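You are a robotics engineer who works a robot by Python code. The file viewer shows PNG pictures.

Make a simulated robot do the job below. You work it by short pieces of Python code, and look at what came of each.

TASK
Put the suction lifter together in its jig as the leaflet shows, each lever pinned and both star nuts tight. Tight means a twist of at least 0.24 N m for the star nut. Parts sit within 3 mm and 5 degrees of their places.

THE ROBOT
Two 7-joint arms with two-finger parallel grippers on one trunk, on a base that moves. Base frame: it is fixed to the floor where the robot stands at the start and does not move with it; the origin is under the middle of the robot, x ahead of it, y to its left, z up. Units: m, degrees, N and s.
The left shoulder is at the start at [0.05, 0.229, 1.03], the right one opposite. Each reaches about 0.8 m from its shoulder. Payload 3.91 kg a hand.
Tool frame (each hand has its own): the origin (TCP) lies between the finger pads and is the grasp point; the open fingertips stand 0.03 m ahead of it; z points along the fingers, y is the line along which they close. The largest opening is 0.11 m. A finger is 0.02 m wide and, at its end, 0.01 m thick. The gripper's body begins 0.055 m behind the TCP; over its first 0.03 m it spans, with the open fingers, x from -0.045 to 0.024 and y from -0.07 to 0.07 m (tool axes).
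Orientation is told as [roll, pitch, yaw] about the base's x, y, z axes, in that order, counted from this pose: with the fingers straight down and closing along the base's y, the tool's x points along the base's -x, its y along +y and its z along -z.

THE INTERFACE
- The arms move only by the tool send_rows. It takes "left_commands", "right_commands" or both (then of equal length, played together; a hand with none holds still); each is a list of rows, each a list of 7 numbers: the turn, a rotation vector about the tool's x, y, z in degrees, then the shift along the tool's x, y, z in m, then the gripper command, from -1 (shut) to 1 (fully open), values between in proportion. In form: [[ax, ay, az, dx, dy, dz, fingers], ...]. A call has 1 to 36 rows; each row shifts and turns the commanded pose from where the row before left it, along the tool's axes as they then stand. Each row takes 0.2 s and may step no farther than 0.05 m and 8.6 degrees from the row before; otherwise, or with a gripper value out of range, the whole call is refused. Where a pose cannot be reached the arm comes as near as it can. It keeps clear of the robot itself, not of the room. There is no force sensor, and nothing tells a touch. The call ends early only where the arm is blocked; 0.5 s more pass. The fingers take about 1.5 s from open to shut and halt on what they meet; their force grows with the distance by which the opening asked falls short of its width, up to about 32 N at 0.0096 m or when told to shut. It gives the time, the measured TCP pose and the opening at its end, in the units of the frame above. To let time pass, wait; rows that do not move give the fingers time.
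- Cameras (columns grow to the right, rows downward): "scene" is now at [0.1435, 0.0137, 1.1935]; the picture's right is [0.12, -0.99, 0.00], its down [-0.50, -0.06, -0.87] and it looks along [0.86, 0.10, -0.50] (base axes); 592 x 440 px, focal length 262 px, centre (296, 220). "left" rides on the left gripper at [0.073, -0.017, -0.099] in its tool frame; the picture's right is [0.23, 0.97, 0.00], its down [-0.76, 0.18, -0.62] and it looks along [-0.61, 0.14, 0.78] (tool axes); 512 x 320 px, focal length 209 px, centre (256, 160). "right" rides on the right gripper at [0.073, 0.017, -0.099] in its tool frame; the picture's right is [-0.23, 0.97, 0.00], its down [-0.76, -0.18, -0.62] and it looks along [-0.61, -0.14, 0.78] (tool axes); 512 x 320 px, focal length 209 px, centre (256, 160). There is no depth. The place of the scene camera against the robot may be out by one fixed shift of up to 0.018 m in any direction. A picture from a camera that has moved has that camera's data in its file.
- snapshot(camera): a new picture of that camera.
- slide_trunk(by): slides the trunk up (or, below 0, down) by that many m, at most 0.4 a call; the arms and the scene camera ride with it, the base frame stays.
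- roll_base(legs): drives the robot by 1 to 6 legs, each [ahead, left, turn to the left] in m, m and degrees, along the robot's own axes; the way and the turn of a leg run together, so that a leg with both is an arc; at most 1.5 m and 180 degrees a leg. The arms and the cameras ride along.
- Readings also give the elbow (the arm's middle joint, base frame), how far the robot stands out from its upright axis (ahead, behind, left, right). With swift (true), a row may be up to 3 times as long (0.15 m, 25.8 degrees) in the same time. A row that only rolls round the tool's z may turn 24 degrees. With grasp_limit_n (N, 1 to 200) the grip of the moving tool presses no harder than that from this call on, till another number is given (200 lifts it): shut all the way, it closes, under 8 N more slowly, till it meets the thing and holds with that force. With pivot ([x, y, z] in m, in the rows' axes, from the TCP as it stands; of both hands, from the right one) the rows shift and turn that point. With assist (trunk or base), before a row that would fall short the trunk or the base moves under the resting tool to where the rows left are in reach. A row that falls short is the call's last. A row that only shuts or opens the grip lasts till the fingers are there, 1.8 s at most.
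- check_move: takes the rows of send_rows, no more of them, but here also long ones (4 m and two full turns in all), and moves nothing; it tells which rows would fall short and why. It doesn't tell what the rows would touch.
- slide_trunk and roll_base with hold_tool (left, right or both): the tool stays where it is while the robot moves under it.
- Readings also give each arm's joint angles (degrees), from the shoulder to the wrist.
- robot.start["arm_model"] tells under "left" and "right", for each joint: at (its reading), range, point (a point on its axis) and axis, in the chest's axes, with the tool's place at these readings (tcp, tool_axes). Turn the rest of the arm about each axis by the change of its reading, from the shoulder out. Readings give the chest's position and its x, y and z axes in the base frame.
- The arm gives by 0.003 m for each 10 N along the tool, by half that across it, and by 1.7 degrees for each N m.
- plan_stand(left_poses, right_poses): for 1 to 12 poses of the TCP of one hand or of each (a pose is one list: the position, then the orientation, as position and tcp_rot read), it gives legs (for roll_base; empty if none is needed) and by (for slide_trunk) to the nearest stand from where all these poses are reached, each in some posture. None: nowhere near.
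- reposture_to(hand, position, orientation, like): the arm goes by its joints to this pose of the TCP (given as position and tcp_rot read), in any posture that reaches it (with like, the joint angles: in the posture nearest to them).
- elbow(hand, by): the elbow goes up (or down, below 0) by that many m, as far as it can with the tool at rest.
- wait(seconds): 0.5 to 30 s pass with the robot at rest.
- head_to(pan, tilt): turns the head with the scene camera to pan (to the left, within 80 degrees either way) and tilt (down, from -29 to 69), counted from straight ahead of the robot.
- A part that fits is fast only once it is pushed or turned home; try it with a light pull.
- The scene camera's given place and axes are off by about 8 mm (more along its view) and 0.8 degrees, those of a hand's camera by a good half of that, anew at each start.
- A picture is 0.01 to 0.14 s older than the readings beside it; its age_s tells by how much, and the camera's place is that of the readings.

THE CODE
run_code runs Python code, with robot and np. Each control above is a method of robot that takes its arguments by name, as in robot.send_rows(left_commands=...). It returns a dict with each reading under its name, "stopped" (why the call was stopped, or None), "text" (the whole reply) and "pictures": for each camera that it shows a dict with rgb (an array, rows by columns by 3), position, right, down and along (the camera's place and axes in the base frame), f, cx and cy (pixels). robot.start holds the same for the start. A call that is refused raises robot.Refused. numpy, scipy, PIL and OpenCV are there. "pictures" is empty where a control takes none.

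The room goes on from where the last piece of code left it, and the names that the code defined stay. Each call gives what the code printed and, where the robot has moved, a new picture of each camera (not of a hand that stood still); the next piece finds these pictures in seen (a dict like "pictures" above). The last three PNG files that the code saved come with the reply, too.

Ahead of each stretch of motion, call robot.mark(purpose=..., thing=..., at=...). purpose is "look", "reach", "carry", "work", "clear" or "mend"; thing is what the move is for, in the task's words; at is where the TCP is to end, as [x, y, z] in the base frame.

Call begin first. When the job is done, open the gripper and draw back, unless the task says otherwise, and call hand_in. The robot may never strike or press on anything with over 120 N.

Request:
begin()

```text
The code runs in /workdir/runs/start0.
t: 0.0
left_position: [0.5311, 0.1768, 1.1633]
left_tcp_rot: [-0.1, 0.0, 0.0]
left_finger_gap: 0.1098
left_joint angles: [128.8, 15.6, -103.8, 43.2, -61.7, 115.2, -150.5]
left_elbow: [0.289, 0.2934, 1.2188]
right_position: [0.3811, -0.2249, 1.1003]
right_tcp_rot: [-0.1, 0.0, 0.0]
right_finger_gap: 0.1102
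right_joint angles: [123.6, 48.6, -84.0, 100.3, -60.2, 115.2, -120.2]
right_elbow: [0.2294, -0.4504, 1.1515]
trunk travel left (down, up): [-0.25, 0.253]
robot x, y, heading: [-0.0009, -0.0005, 0.1]
stands out: [0.578, 0.295, 0.361, 0.513]
chest position: [-0.0003, 0.0005, 1.0301]
chest axes: [[1.0, 0.0, 0.0], [0.0, 1.0, 0.0], [0.0, 0.0, 1.0]]
head pan, tilt: [6.9, 30.1]
at 0 s; pictures: scene, right, left
```

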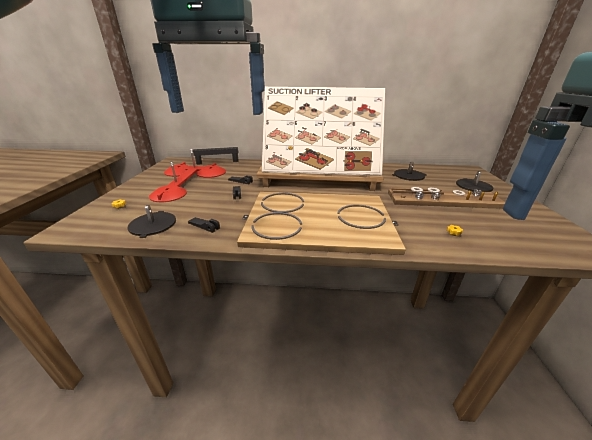

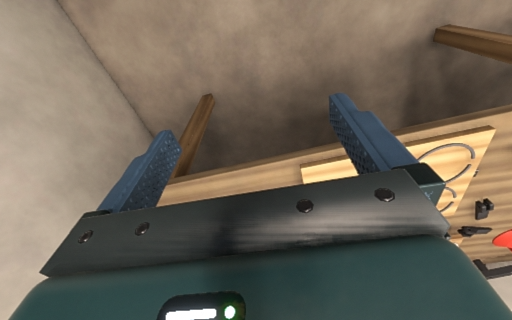

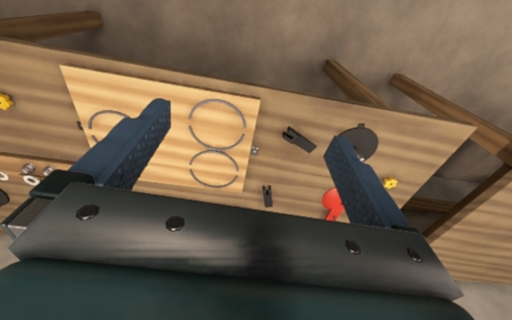

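```python
from PIL import Image
import cv2, json
print(robot.start.keys())
for k,v in robot.start.items():
    if k not in('pictures',): print(k,':',v)
for c,p in robot.start['pictures'].items():
    print(c,{k:v for k,v in p.items() if k!='rgb'})
def crop(p,box,s,name):
    im=Image.fromarray(p['rgb']).crop(box)
    im=im.resize((int(im.width*s),int(im.height*s)),Image.LANCZOS); im.save(name)
P=robot.start['pictures']
crop(P['scene'],(250,75,400,190),8,'a.png')
crop(P['scene'],(90,130,290,250),6,'b.png')
crop(P['scene'],(350,150,530,260),7,'c.png')
```

```text
dict_keys(['stopped', 'text', 't', 'left_position', 'left_tcp_rot', 'left_finger_gap', 'left_joint angles', 'left_elbow', 'right_position', 'right_tcp_rot', 'right_finger_gap', 'right_joint angles', 'right_elbow', 'trunk travel left (down, up)', 'robot x, y, heading', 'stands out', 'chest position', 'chest axes', 'head pan, tilt', 'pictures', 'arm_model'])
stopped : None
text : t: 0.0
left_position: [0.5311, 0.1768, 1.1633]
left_tcp_rot: [-0.1, 0.0, 0.0]
left_finger_gap: 0.1098
left_joint angles: [128.8, 15.6, -103.8, 43.2, -61.7, 115.2, -150.5]
left_elbow: [0.289, 0.2934, 1.2188]
right_position: [0.3811, -0.2249, 1.1003]
right_tcp_rot: [-0.1, 0.0, 0.0]
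right_finger_gap: 0.1102
right_joint angles: [123.6, 48.6, -84.0, 100.3, -60.2, 115.2, -120.2]
right_elbow: [0.2294, -0.4504, 1.1515]
trunk travel left (down, up): [-0.25, 0.253]
robot x, y, heading: [-0.0009, -0.0005, 0.1]
stands out: [0.578, 0.295, 0.361, 0.513]
chest position: [-0.0003, 0.0005, 1.0301]
chest axes: [[1.0, 0.0, 0.0], [0.0, 1.0, 0.0], [0.0, 0.0, 1.0]]
head pan, tilt: [6.9, 30.1]
t : 0.0
left_position : [0.5311, 0.1768, 1.1633]
left_tcp_rot : [-0.1, 0.0, 0.0]
left_finger_gap : 0.1098
left_joint angles : [128.8, 15.6, -103.8, 43.2, -61.7, 115.2, -150.5]
left_elbow : [0.289, 0.2934, 1.2188]
right_position : [0.3811, -0.2249, 1.1003]
right_tcp_rot : [-0.1, 0.0, 0.0]
right_finger_gap : 0.1102
right_joint angles : [123.6, 48.6, -84.0, 100.3, -60.2, 115.2, -120.2]
right_elbow : [0.2294, -0.4504, 1.1515]
trunk travel left (down, up) : [-0.25, 0.253]
robot x, y, heading : [-0.0009, -0.0005, 0.1]
stands out : [0.578, 0.295, 0.361, 0.513]
chest position : [-0.0003, 0.0005, 1.0301]
chest axes : [[1.0, 0.0, 0.0], [0.0, 1.0, 0.0], [0.0, 0.0, 1.0]]
head pan, tilt : [6.9, 30.1]
arm_model : {'left': {'at': [128.85, 15.62, -103.78, 43.24, -61.66, 115.16, -150.53], 'range': [[-66.0, 170.0], [-23.0, 147.0], [-147.0, 147.0], [2.0, 144.0], [-164.0, 164.0], [-115.0, 115.0], [-172.0, 172.0]], 'point': [[0.05, 0.1646, 0.0], [0.05, 0.229, 0.0], [0.1198, 0.254, 0.0562], [0.2896, 0.2937, 0.1868], [0.3704, 0.2684, 0.2363], [0.5312, 0.1776, 0.323], [0.5312, 0.1776, 0.268]], 'axis': [[0.0, -1.0, 0.0], [-0.6273, 0.0, 0.7788], [-0.7501, -0.2692, -0.6041], [0.5593, 0.2294, -0.7966], [-0.7883, 0.4447, -0.4253], [0.4914, 0.871, 0.0], [-0.0001, 0.0001, 1.0]], 'slides': [False, False, False, False, False, False, False], 'tcp': [0.5312, 0.1776, 0.133], 'tool_axes': [[-1.0, -0.0008, -0.0001],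 [-0.0008, 1.0, -0.0001], [0.0001, -0.0001, -1.0]]}, 'right': {'at': [123.56, 48.56, -84.03, 100.34, -60.24, 115.16, -120.24], 'range': [[-66.0, 170.0], [-23.0, 147.0], [-147.0, 147.0], [2.0, 144.0], [-164.0, 164.0], [-115.0, 115.0], [-172.0, 172.0]], 'point': [[0.05, -0.1646, 0.0], [0.05, -0.229, 0.0], [0.1013, -0.2987, 0.034], [0.2322, -0.4482, 0.1234], [0.2889, -0.3856, 0.1732], [0.3819, -0.226, 0.2599], [0.3819, -0.226, 0.2049]], 'axis': [[0.0, -1.0, 0.0], [0.5527, 0.0, -0.8333], [0.5515, -0.7497, 0.3658], [-0.6147, -0.0688, 0.7858], [0.4558, 0.7821, 0.425], [-0.8639, 0.5036, -0.0002], [0.0001, -0.0002, -1.0]], 'slides': [False, False, False, False, False, False, False], 'tcp': [0.3819, -0.2261, 0.0699], 'tool_axes': [[-1.0, -0.0001, -0.0001], [-0.0001, 1.0, -0.0002], [0.0001, -0.0002, -1.0]]}}
scene {'position': array([0.1435, 0.0137, 1.1935]), 'right': array([ 0.1194, -0.9928,  0.    ]), 'down': array([-0.498 , -0.0599, -0.8651]), 'along': array([ 0.8589,  0.1033, -0.5015]), 'f': 261.5, 'cx': 296.0, 'cy': 220.0, 'age_s': 0.051}
right {'position': array([ 0.3083, -0.2088,  1.1977]), 'right': array([ 0.2256,  0.9743, -0.    ]), 'down': array([ 0.7619, -0.1764,  0.6233]), 'along': array([ 0.6072, -0.1406, -0.782 ]), 'f': 209.4, 'cx': 256.0, 'cy': 160.0, 'age_s': 0.047}
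left {'position': array([0.4567, 0.1599, 1.2614]), 'right': array([-2.287e-01,  9.735e-01,  9.000e-04]), 'down': array([0.7616, 0.1784, 0.6231]), 'along': array([ 0.6064,  0.1432, -0.7822]), 'f': 209.4, 'cx': 256.0, 'cy': 160.0, 'age_s': 0.036}
at 0 s; pictures: a.png, b.png, c.png
```

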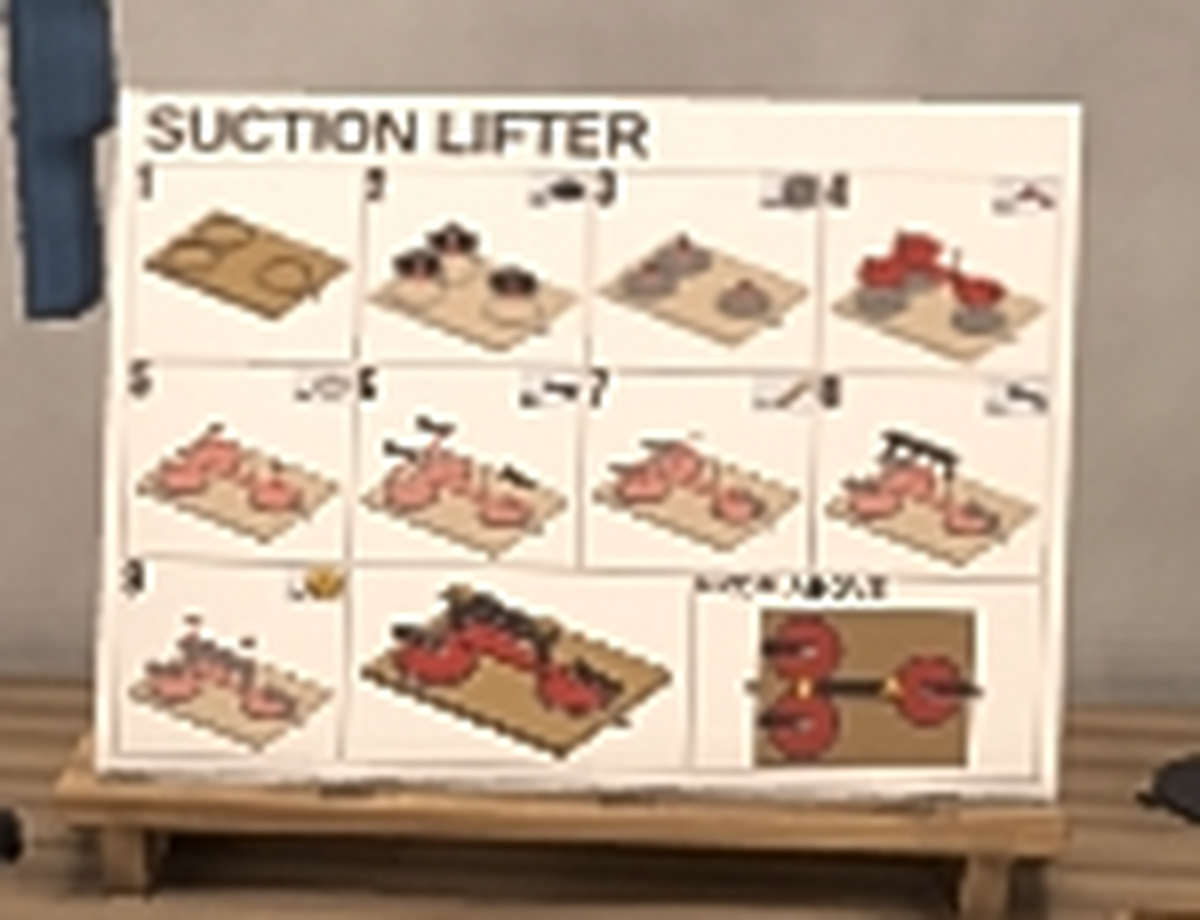

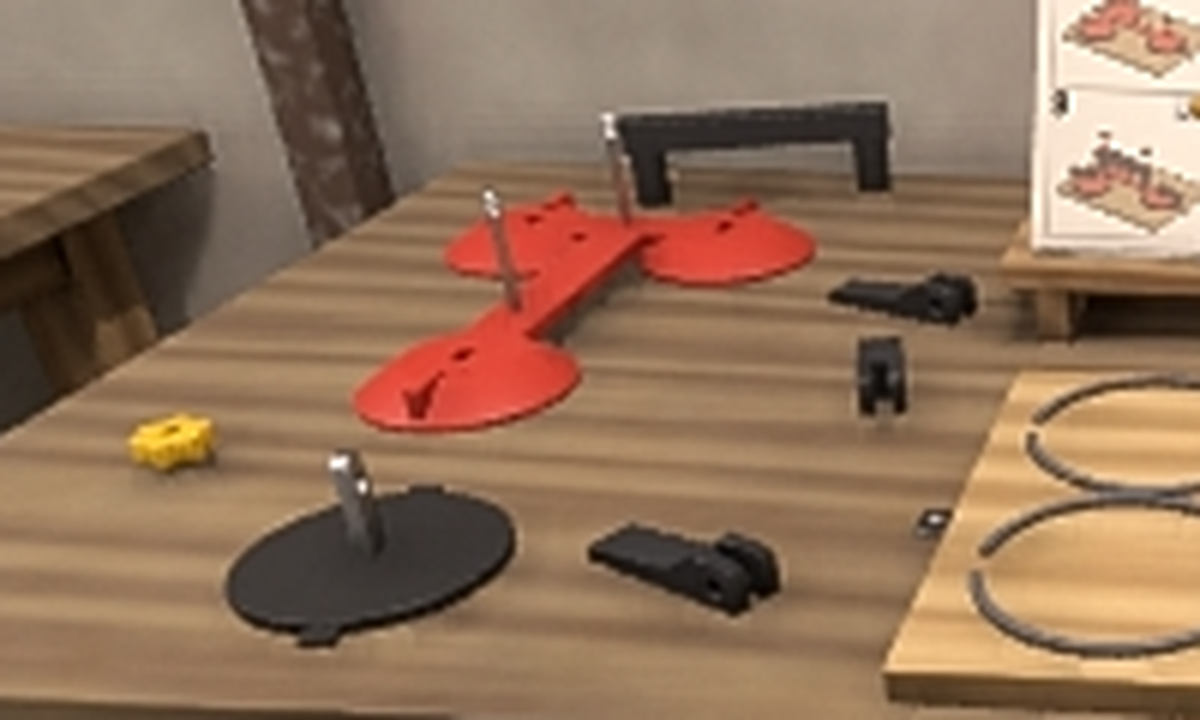

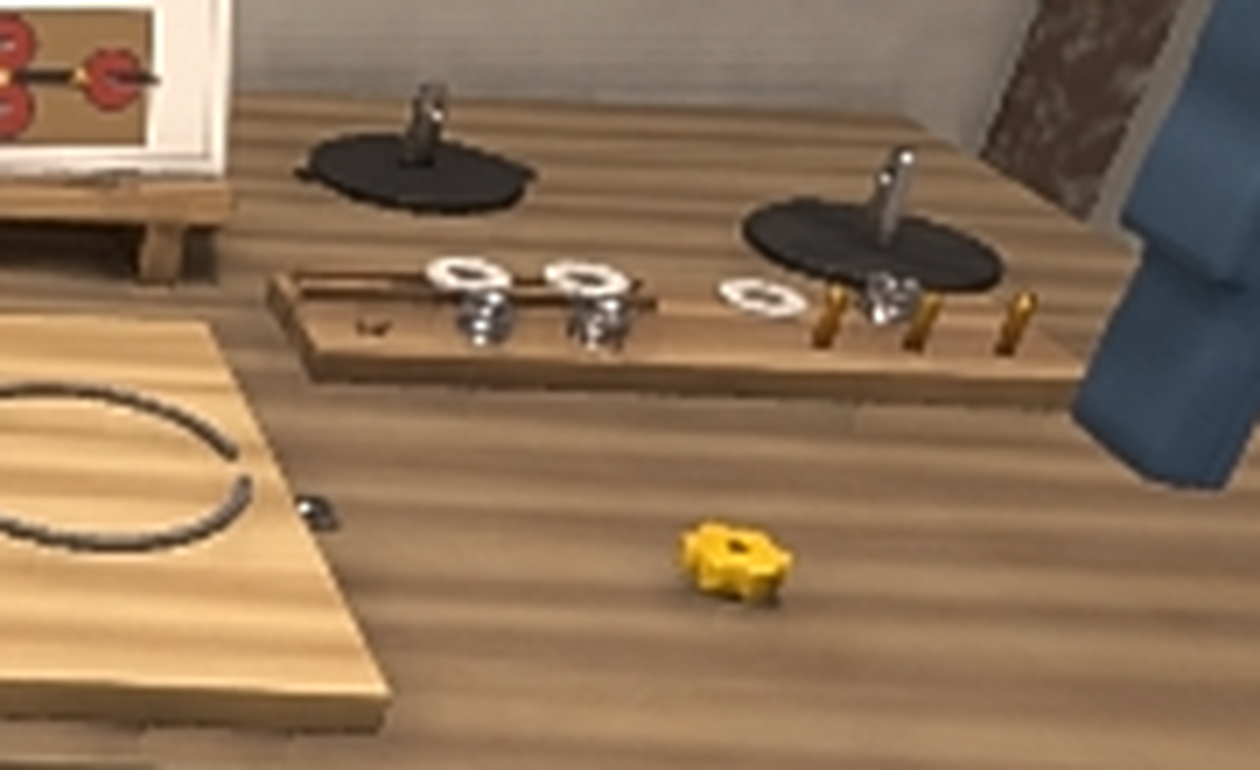

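```python
np.set_printoptions(precision=4,suppress=True,linewidth=160)
from scipy.spatial.transform import Rotation as Rot
def ray(p,u,v):
    d=p['along']+p['right']*(u-p['cx'])/p['f']+p['down']*(v-p['cy'])/p['f']
    return np.array(p['position']),d/np.linalg.norm(d)
def onz(p,u,v,z):
    o,d=ray(p,u,v); return o+d*(z-o[2])/d[2]
def proj(p,X):
    X=np.asarray(X,float)-p['position']
    z=X@p['along']
    return np.stack([p['cx']+p['f']*(X@p['right'])/z,p['cy']+p['f']*(X@p['down'])/z],-1)
def tri(*obs):
    A=np.zeros((3,3));b=np.zeros(3);R=[]
    for p,u,v in obs:
        o,d=ray(p,u,v);M=np.eye(3)-np.outer(d,d);A+=M;b+=M@o;R.append((o,M))
    X=np.linalg.solve(A,b)
    return X,[round(float(np.linalg.norm(M@(X-o))),4) for o,M in R]
S,L,R=P['scene'],P['left'],P['right']
print(tri((S,238.5,242),(L,260,99),(R,496,128)))
print(tri((S,405,249),(L,60,66),(R,301,165)))
print(tri((S,260,192),(L,243,192)))
print(tri((S,119,203),(L,390,183)))
print(tri((S,455,230),(L,4,101)))
print(tri((S,26,243),(L,477,127)))
crop(L,(200,80,480,240),5,'a.png')
crop(L,(0,50,200,220),6,'b.png')
```

```text
(array([0.6219, 0.2066, 0.8398]), [0.0051, 0.0016, 0.0061])
(array([ 0.6425, -0.1762,  0.8358]), [0.0074, 0.0055, 0.0123])
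(array([0.9039, 0.2248, 0.8457]), [0.0019, 0.0019])
(array([0.7716, 0.6164, 0.8482]), [0.001, 0.001])
(array([ 0.7545, -0.3222,  0.8345]), [0.0012, 0.0012])
(array([0.5764, 0.7169, 0.8322]), [0.0004, 0.0004])
at 0 s; pictures: a.png, b.png
```

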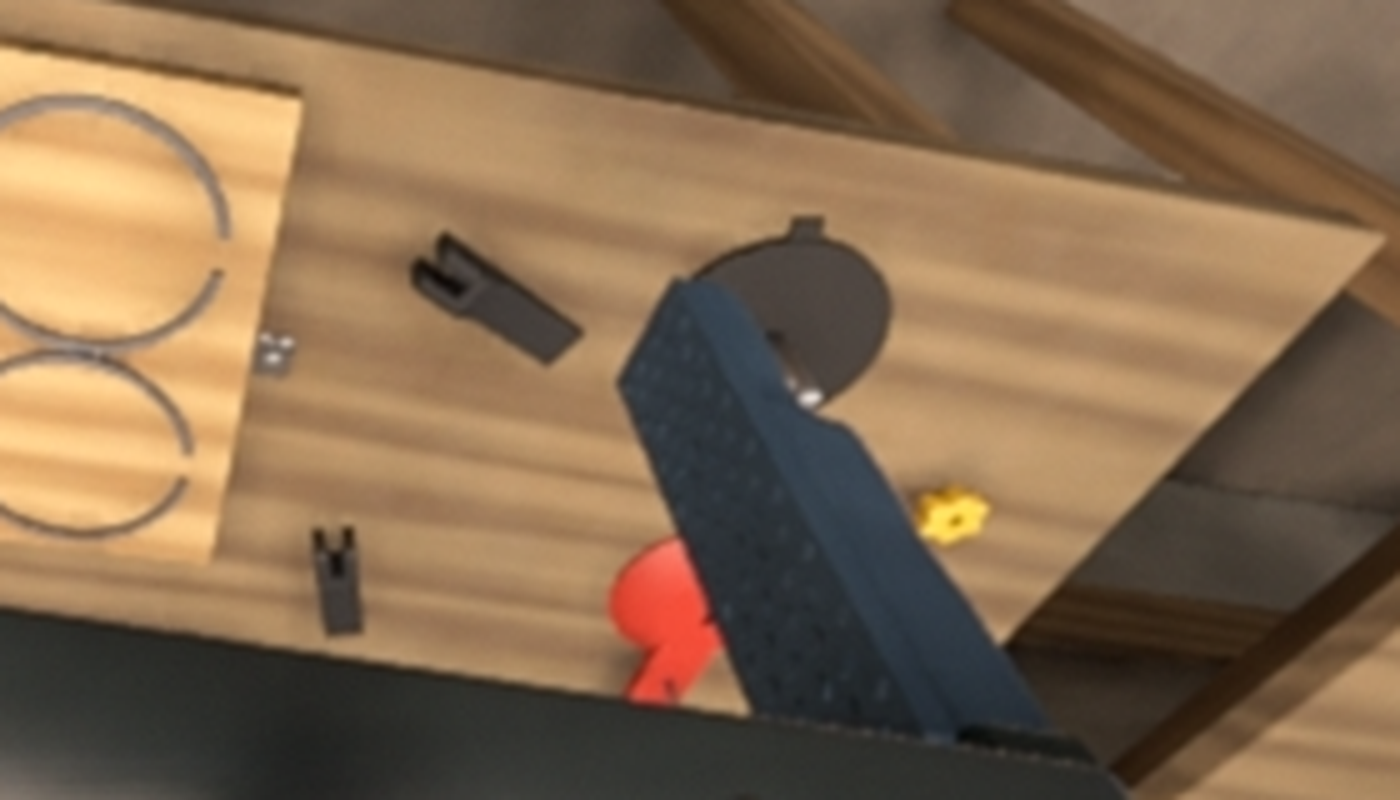

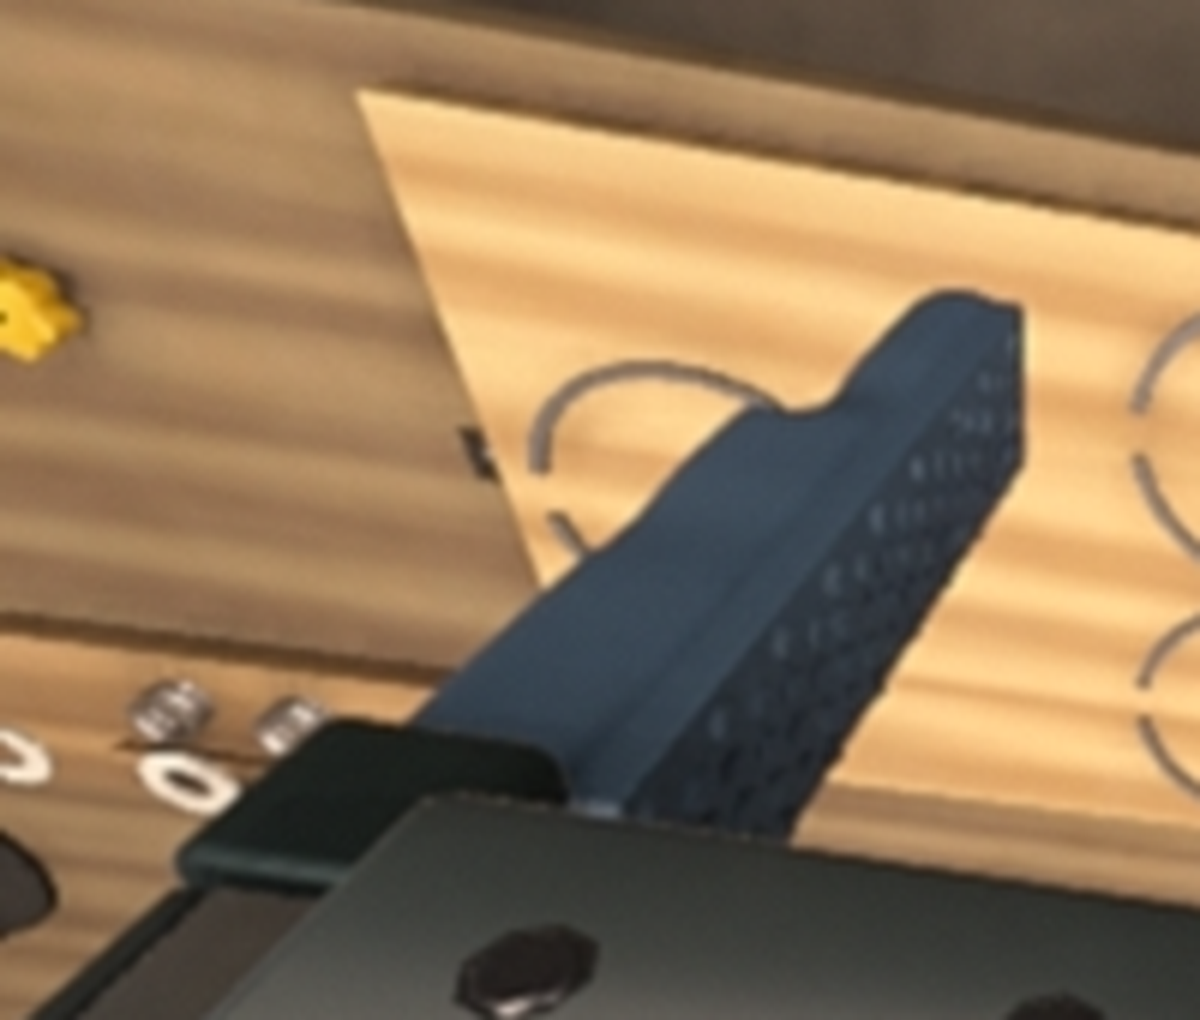

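```python
from PIL import ImageDraw
def ortho(p,xr,yr,z,res,name=None,grid=0.05):
    # top-down: up=+x, left=+y
    xs=np.arange(xr[1],xr[0],-res); ys=np.arange(yr[1],yr[0],-res)
    Y,X=np.meshgrid(ys,xs)
    W=np.stack([X,Y,np.full_like(X,z)],-1)
    uv=proj(p,W).astype(np.float32)
    im=cv2.remap(p['rgb'],uv[...,0]-0.5,uv[...,1]-0.5,cv2.INTER_CUBIC)
    im=Image.fromarray(im); d=ImageDraw.Draw(im)
    if grid:
        for x in np.arange(np.ceil(xr[0]/grid)*grid,xr[1],grid):
            r=(xr[1]-x)/res; d.line([(0,r),(12,r)],fill=(0,255,255)); d.text((14,r-5),'%.3f'%x,fill=(0,255,255))
            for y in np.arange(np.ceil(yr[0]/grid)*grid,yr[1],grid):
                c=(yr[1]-y)/res; d.line([(c-2,r),(c+2,r)],fill=(0,255,255)); d.line([(c,r-2),(c,r+2)],fill=(0,255,255))
        for y in np.arange(np.ceil(yr[0]/grid)*grid,yr[1],grid):
            c=(yr[1]-y)/res; d.line([(c,0),(c,12)],fill=(0,255,255)); d.text((c-12,14),'%.3f'%y,fill=(0,255,255))
    if name: im.save(name)
    return im
ortho(S,(0.5,1.4),(-0.8,0.8),0.828,0.001,'a.png',0.1)
for n,uv in dict(padL=(152,223),padR1=(410,174),padR2=(475,185),lev1=(205,224),lev2=(237,194),lev3=(241,180),nutL=(119,204),nutR=(455,231),hand1=(199,163),hand2=(236,161)).items():
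    print(n,onz(S,*uv,0.828))
```

```text
padL [0.7063 0.4777 0.828 ]
padR1 [ 1.1883 -0.32    0.828 ]
padR2 [ 1.098  -0.5248  0.828 ]
lev1 [0.7185 0.3317 0.828 ]
lev2 [0.9189 0.3069 0.828 ]
lev3 [1.0444 0.3318 0.828 ]
nutL [0.8023 0.6484 0.828 ]
nutR [ 0.7622 -0.328   0.828 ]
hand1 [1.2217 0.5797 0.828 ]
hand2 [1.2697 0.4249 0.828 ]
at 0 s; pictures: a.png
```

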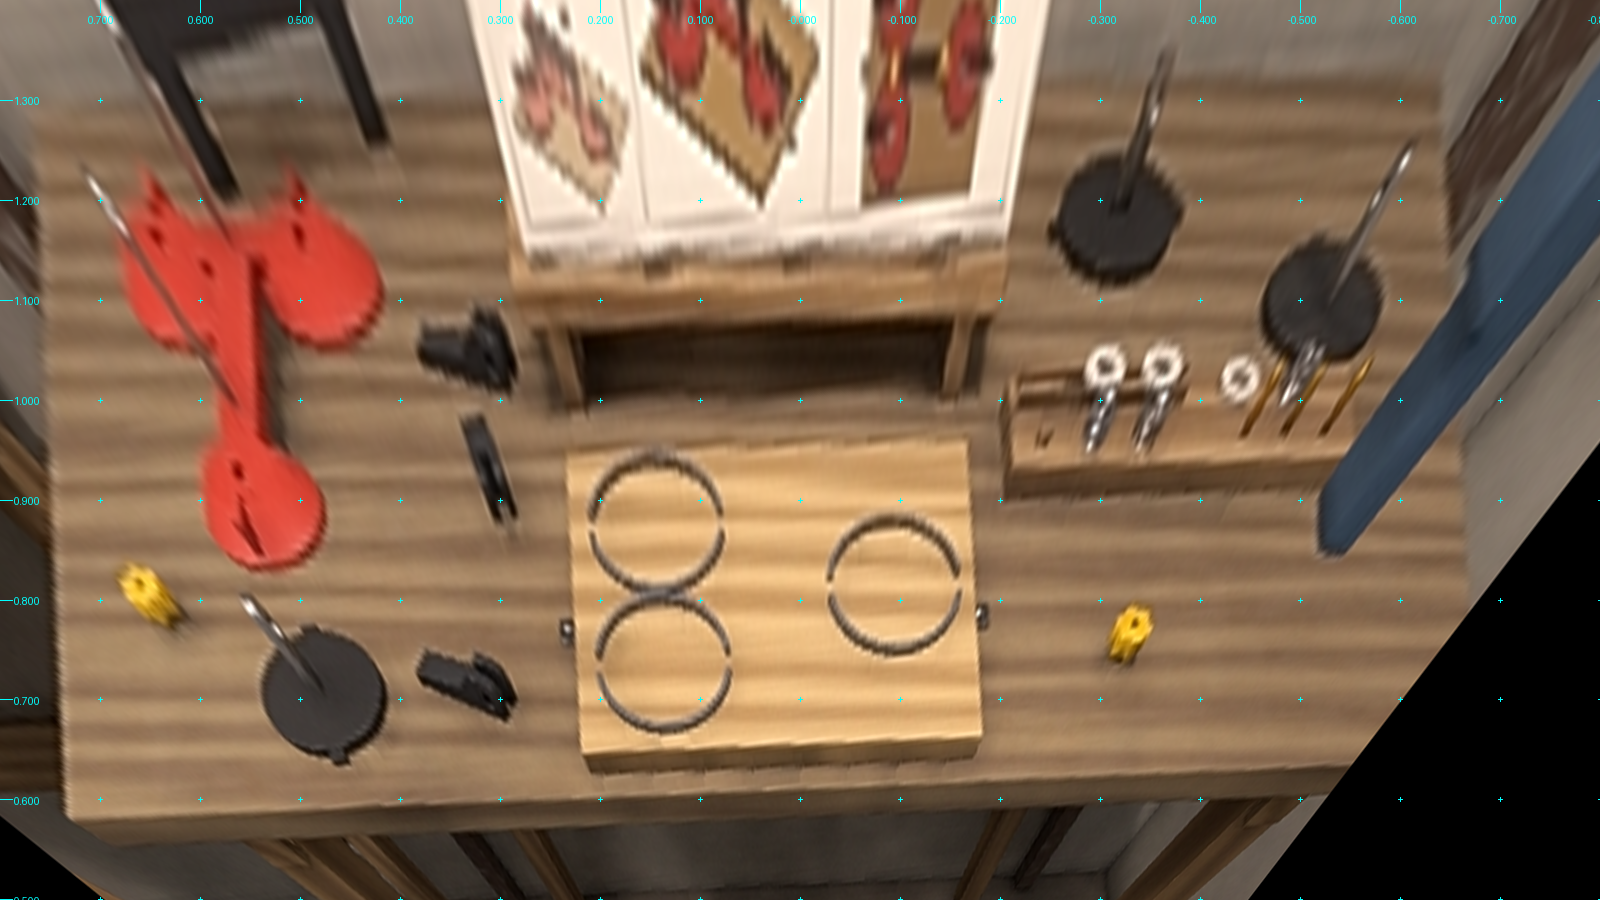

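```python
def ps(**k):
    try:
        r=robot.plan_stand(**k); print(r['text'])
    except Exception as e: print('ERR',e)
ps(right_poses=[[1.17,-0.32,0.88,0,0,0]])
ps(right_poses=[[1.17,-0.32,0.88,0,-30,0]])
ps(right_poses=[[1.08,-0.51,0.88,0,0,0]])
ps(left_poses=[[1.23,0.5,0.9,0,0,0]])
ps(left_poses=[[1.0,0.55,0.88,0,0,0]])
ps(left_poses=[[0.87,0.14,0.9,0,0,0],[0.71,0.47,0.88,0,0,0]],right_poses=[[0.95,-0.3,0.9,0,0,0],[0.8,-0.09,0.9,0,0,0]])
print([m for m in dir(robot) if not m.startswith('_')])
```

```text
legs: [[0.45, -0.375, 0.0], [0.0, 0.0, 90.0]]
by: 0.0
legs: [[0.375, -0.15, 0.0], [0.0, 0.0, 60.0]]
by: 0.0
legs: [[0.45, -0.375, 0.0], [0.0, 0.0, 30.0]]
by: 0.0
legs: None
by: None
legs: [[0.45, 0.3, 0.0]]
by: 0.0
legs: [[0.45, 0.0, 0.0]]
by: 0.0
['Refused', 'start']
at 0 s; pictures: scene
```

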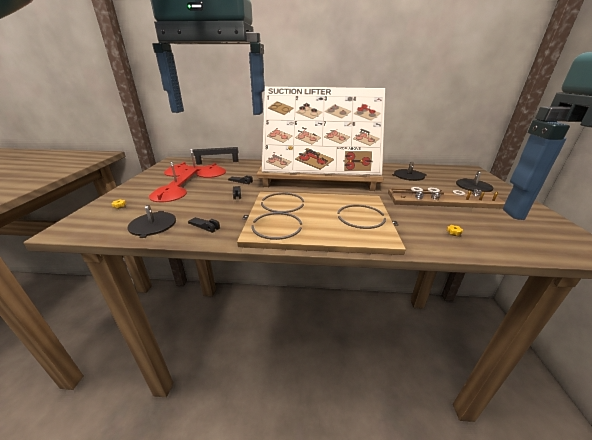

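```python
robot.mark(purpose='look',thing='room between robot and table',at=[0.531,0.177,1.163])
r=robot.head_to(pan=0,tilt=60)
print(r['text'])
```

```text
t: 1.4
left_position: [0.5311, 0.1768, 1.1633]
left_tcp_rot: [-0.1, 0.0, 0.0]
left_finger_gap: 0.1098
left_joint angles: [128.8, 15.6, -103.8, 43.2, -61.7, 115.2, -150.5]
left_elbow: [0.289, 0.2934, 1.2188]
right_position: [0.3811, -0.2249, 1.1003]
right_tcp_rot: [-0.1, 0.0, 0.0]
right_finger_gap: 0.1102
right_joint angles: [123.6, 48.6, -84.0, 100.3, -60.2, 115.2, -120.2]
right_elbow: [0.2294, -0.4504, 1.1515]
trunk travel left (down, up): [-0.25, 0.253]
robot x, y, heading: [-0.0009, -0.0005, 0.1]
stands out: [0.578, 0.295, 0.361, 0.513]
chest position: [-0.0003, 0.0005, 1.0301]
chest axes: [[1.0, 0.0, 0.0], [0.0, 1.0, 0.0], [0.0, 0.0, 1.0]]
head pan, tilt: [-0.1, 60.0]
at 1 s; pictures: scene
```

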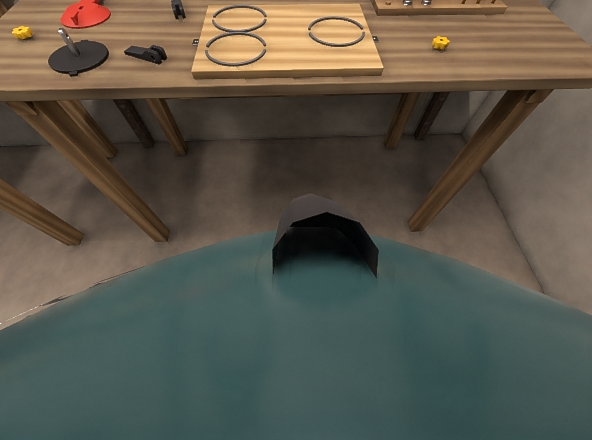

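```python
S2=seen['scene']; print({k:v for k,v in S2.items() if k!='rgb'})
for n,uv in dict(legFL=(162,240),legFR=(415,230),legBL=(182,155),legBR=(392,149),wallR=(543,292),corner=(463,135),otherleg=(75,244)).items():
    print(n,onz(S2,*uv,0))
for n,uv in dict(jigFL=(192.5,72),jigFR=(383,68),edgeL=(0,88),edgeR=(591,78)).items():
    print(n,onz(S2,*uv,0.84),onz(S2,*uv,0.825))
crop(S2,(0,0,592,120),2.5,'a.png')
```

```text
{'position': array([ 0.1102, -0.0002,  1.1411]), 'right': array([-0.0017, -1.    ,  0.    ]), 'down': array([-0.8663,  0.0014, -0.4996]), 'along': array([ 0.4996, -0.0008, -0.8663]), 'f': 261.5, 'cx': 296.0, 'cy': 220.0, 'age_s': 0.029}
legFL [0.658  0.6454 0.    ]
legFR [ 0.7104 -0.5876  0.    ]
legBL [1.2106 0.6684 0.    ]
legBR [ 1.2568 -0.5754  0.    ]
wallR [ 0.4051 -1.0744  0.    ]
corner [ 1.3748 -1.0375  0.    ]
otherleg [0.6375 1.0562 0.    ]
jigFL [0.6213 0.2032 0.84  ] [0.6468 0.2133 0.825 ]
jigFR [ 0.6344 -0.175   0.84  ] [ 0.6605 -0.1837  0.825 ]
edgeL [0.5705 0.554  0.84  ] [0.5934 0.5817 0.825 ]
edgeR [ 0.6001 -0.5719  0.84  ] [ 0.6245 -0.6003  0.825 ]
at 1 s; pictures: a.png
```

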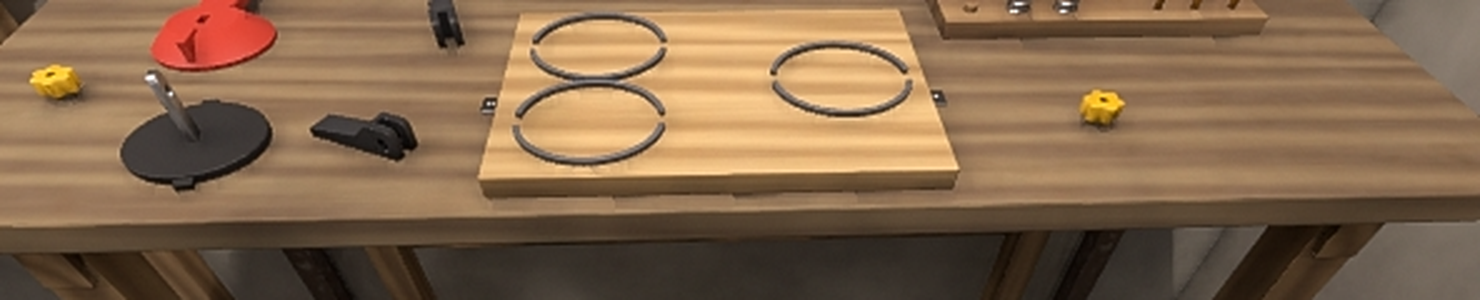

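```python
robot.mark(purpose='reach',thing='suction lifter parts on the table',at=[0.91,0.177,1.163])
r=robot.head_to(pan=0,tilt=35)
r=robot.roll_base(legs=[[0.38,0,0]])
print(r['text'])
```

```text
t: 5.2
left_position: [0.9105, 0.1781, 1.1627]
left_tcp_rot: [-0.1, 0.0, 0.1]
left_finger_gap: 0.1098
left_joint angles: [128.9, 15.6, -103.8, 43.2, -61.7, 115.2, -150.5]
left_elbow: [0.669, 0.2927, 1.2166]
right_position: [0.762, -0.2241, 1.0998]
right_tcp_rot: [-0.1, 0.0, 0.1]
right_finger_gap: 0.1102
right_joint angles: [123.6, 48.5, -84.0, 100.3, -60.2, 115.2, -120.2]
right_elbow: [0.6102, -0.4496, 1.1517]
trunk travel left (down, up): [-0.25, 0.253]
robot x, y, heading: [0.3808, -0.0031, 0.1]
stands out: [0.577, 0.295, 0.361, 0.513]
chest position: [0.379, 0.0004, 1.0298]
chest axes: [[1.0, 0.0014, 0.0007], [-0.0014, 1.0, 0.0], [-0.0007, 0.0, 1.0]]
head pan, tilt: [-0.1, 35.0]
at 5 s; pictures: scene, right, left
```

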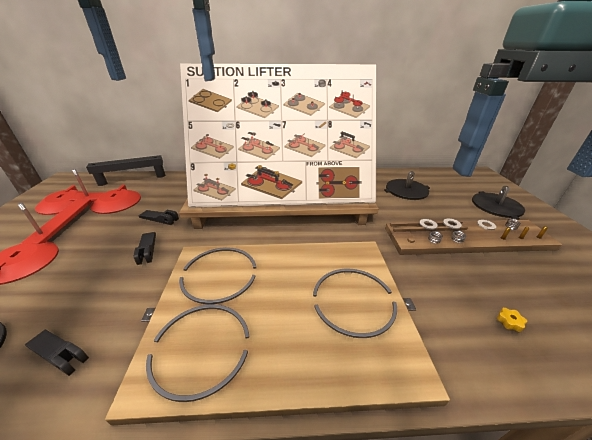

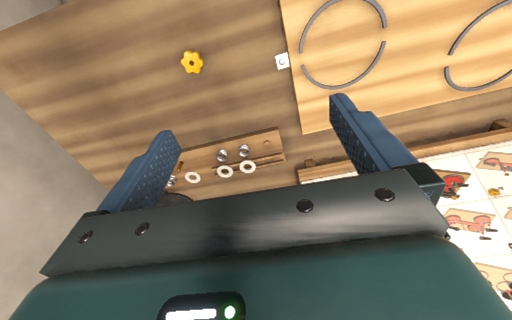

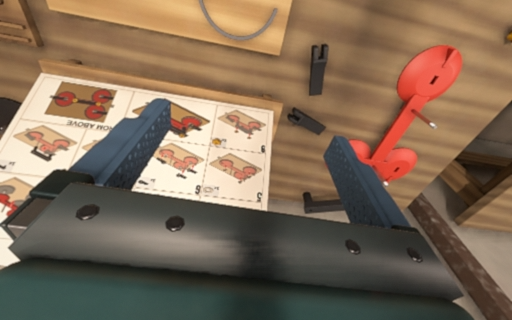

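```python
V1={k:dict(v) for k,v in seen.items()}
S3=V1['scene']
crop(S3,(180,60,380,210),7,'a.png')
crop(S3,(375,165,575,265),7,'b.png')
crop(S3,(0,145,200,295),7,'c.png')
```

```text
at 5 s; pictures: a.png, b.png, c.png
```

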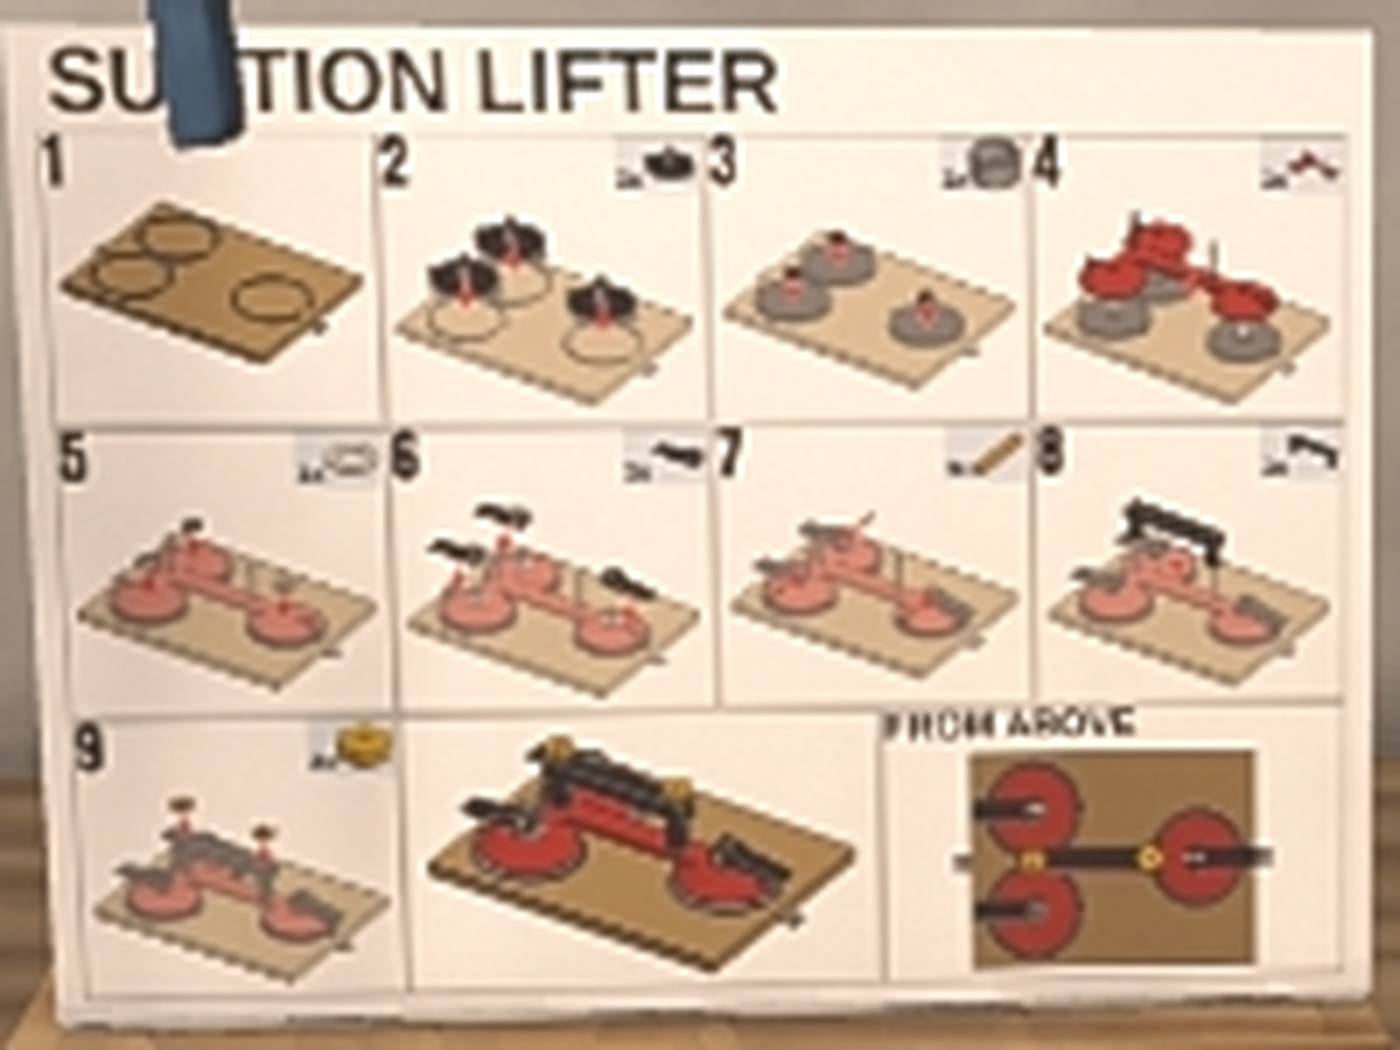

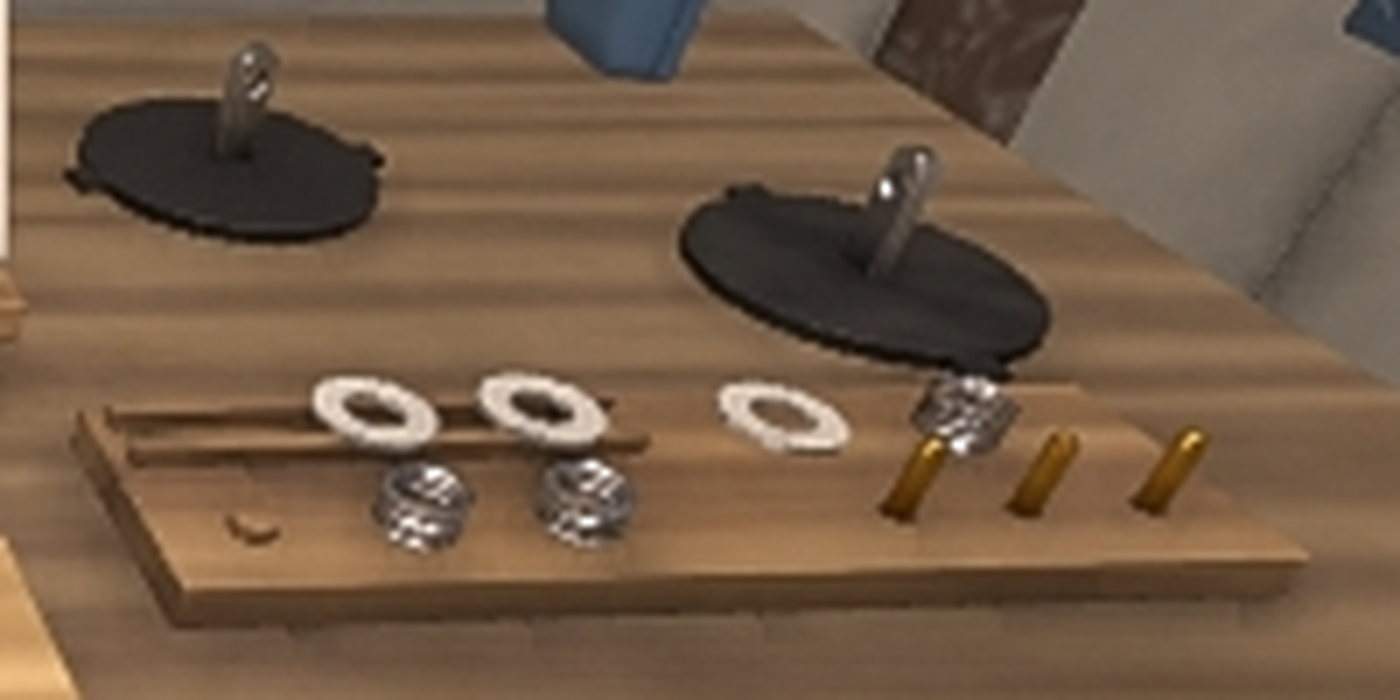

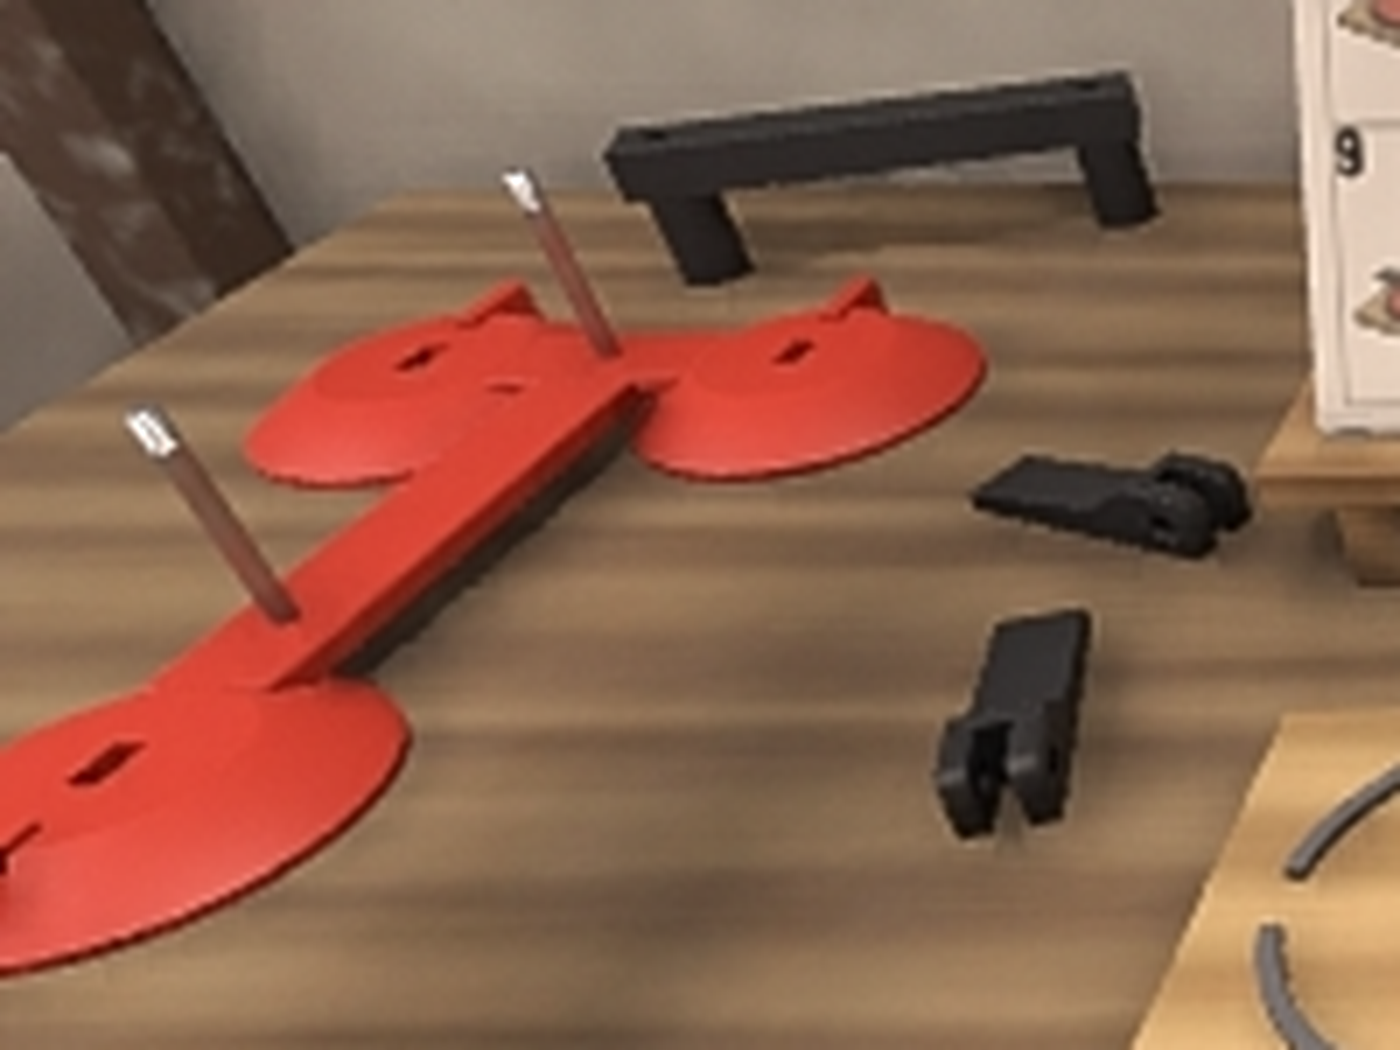

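```python
def crop2(p,box,s,name,rot=False,gamma=1.0):
    a=p['rgb']
    if gamma!=1: a=(255*(a/255.)**gamma).astype(np.uint8)
    im=Image.fromarray(a).crop(box)
    im=im.resize((int(im.width*s),int(im.height*s)),Image.LANCZOS)
    if rot: im=im.rotate(180)
    im.save(name)
crop2(V1['left'],(0,65,290,215),5,'a.png',True)
crop2(V1['left'],(275,30,475,220),6,'b.png',True,0.7)
crop2(V1['right'],(150,40,310,200),7,'c.png',True)
```

```text
at 5 s; pictures: a.png, b.png, c.png
```

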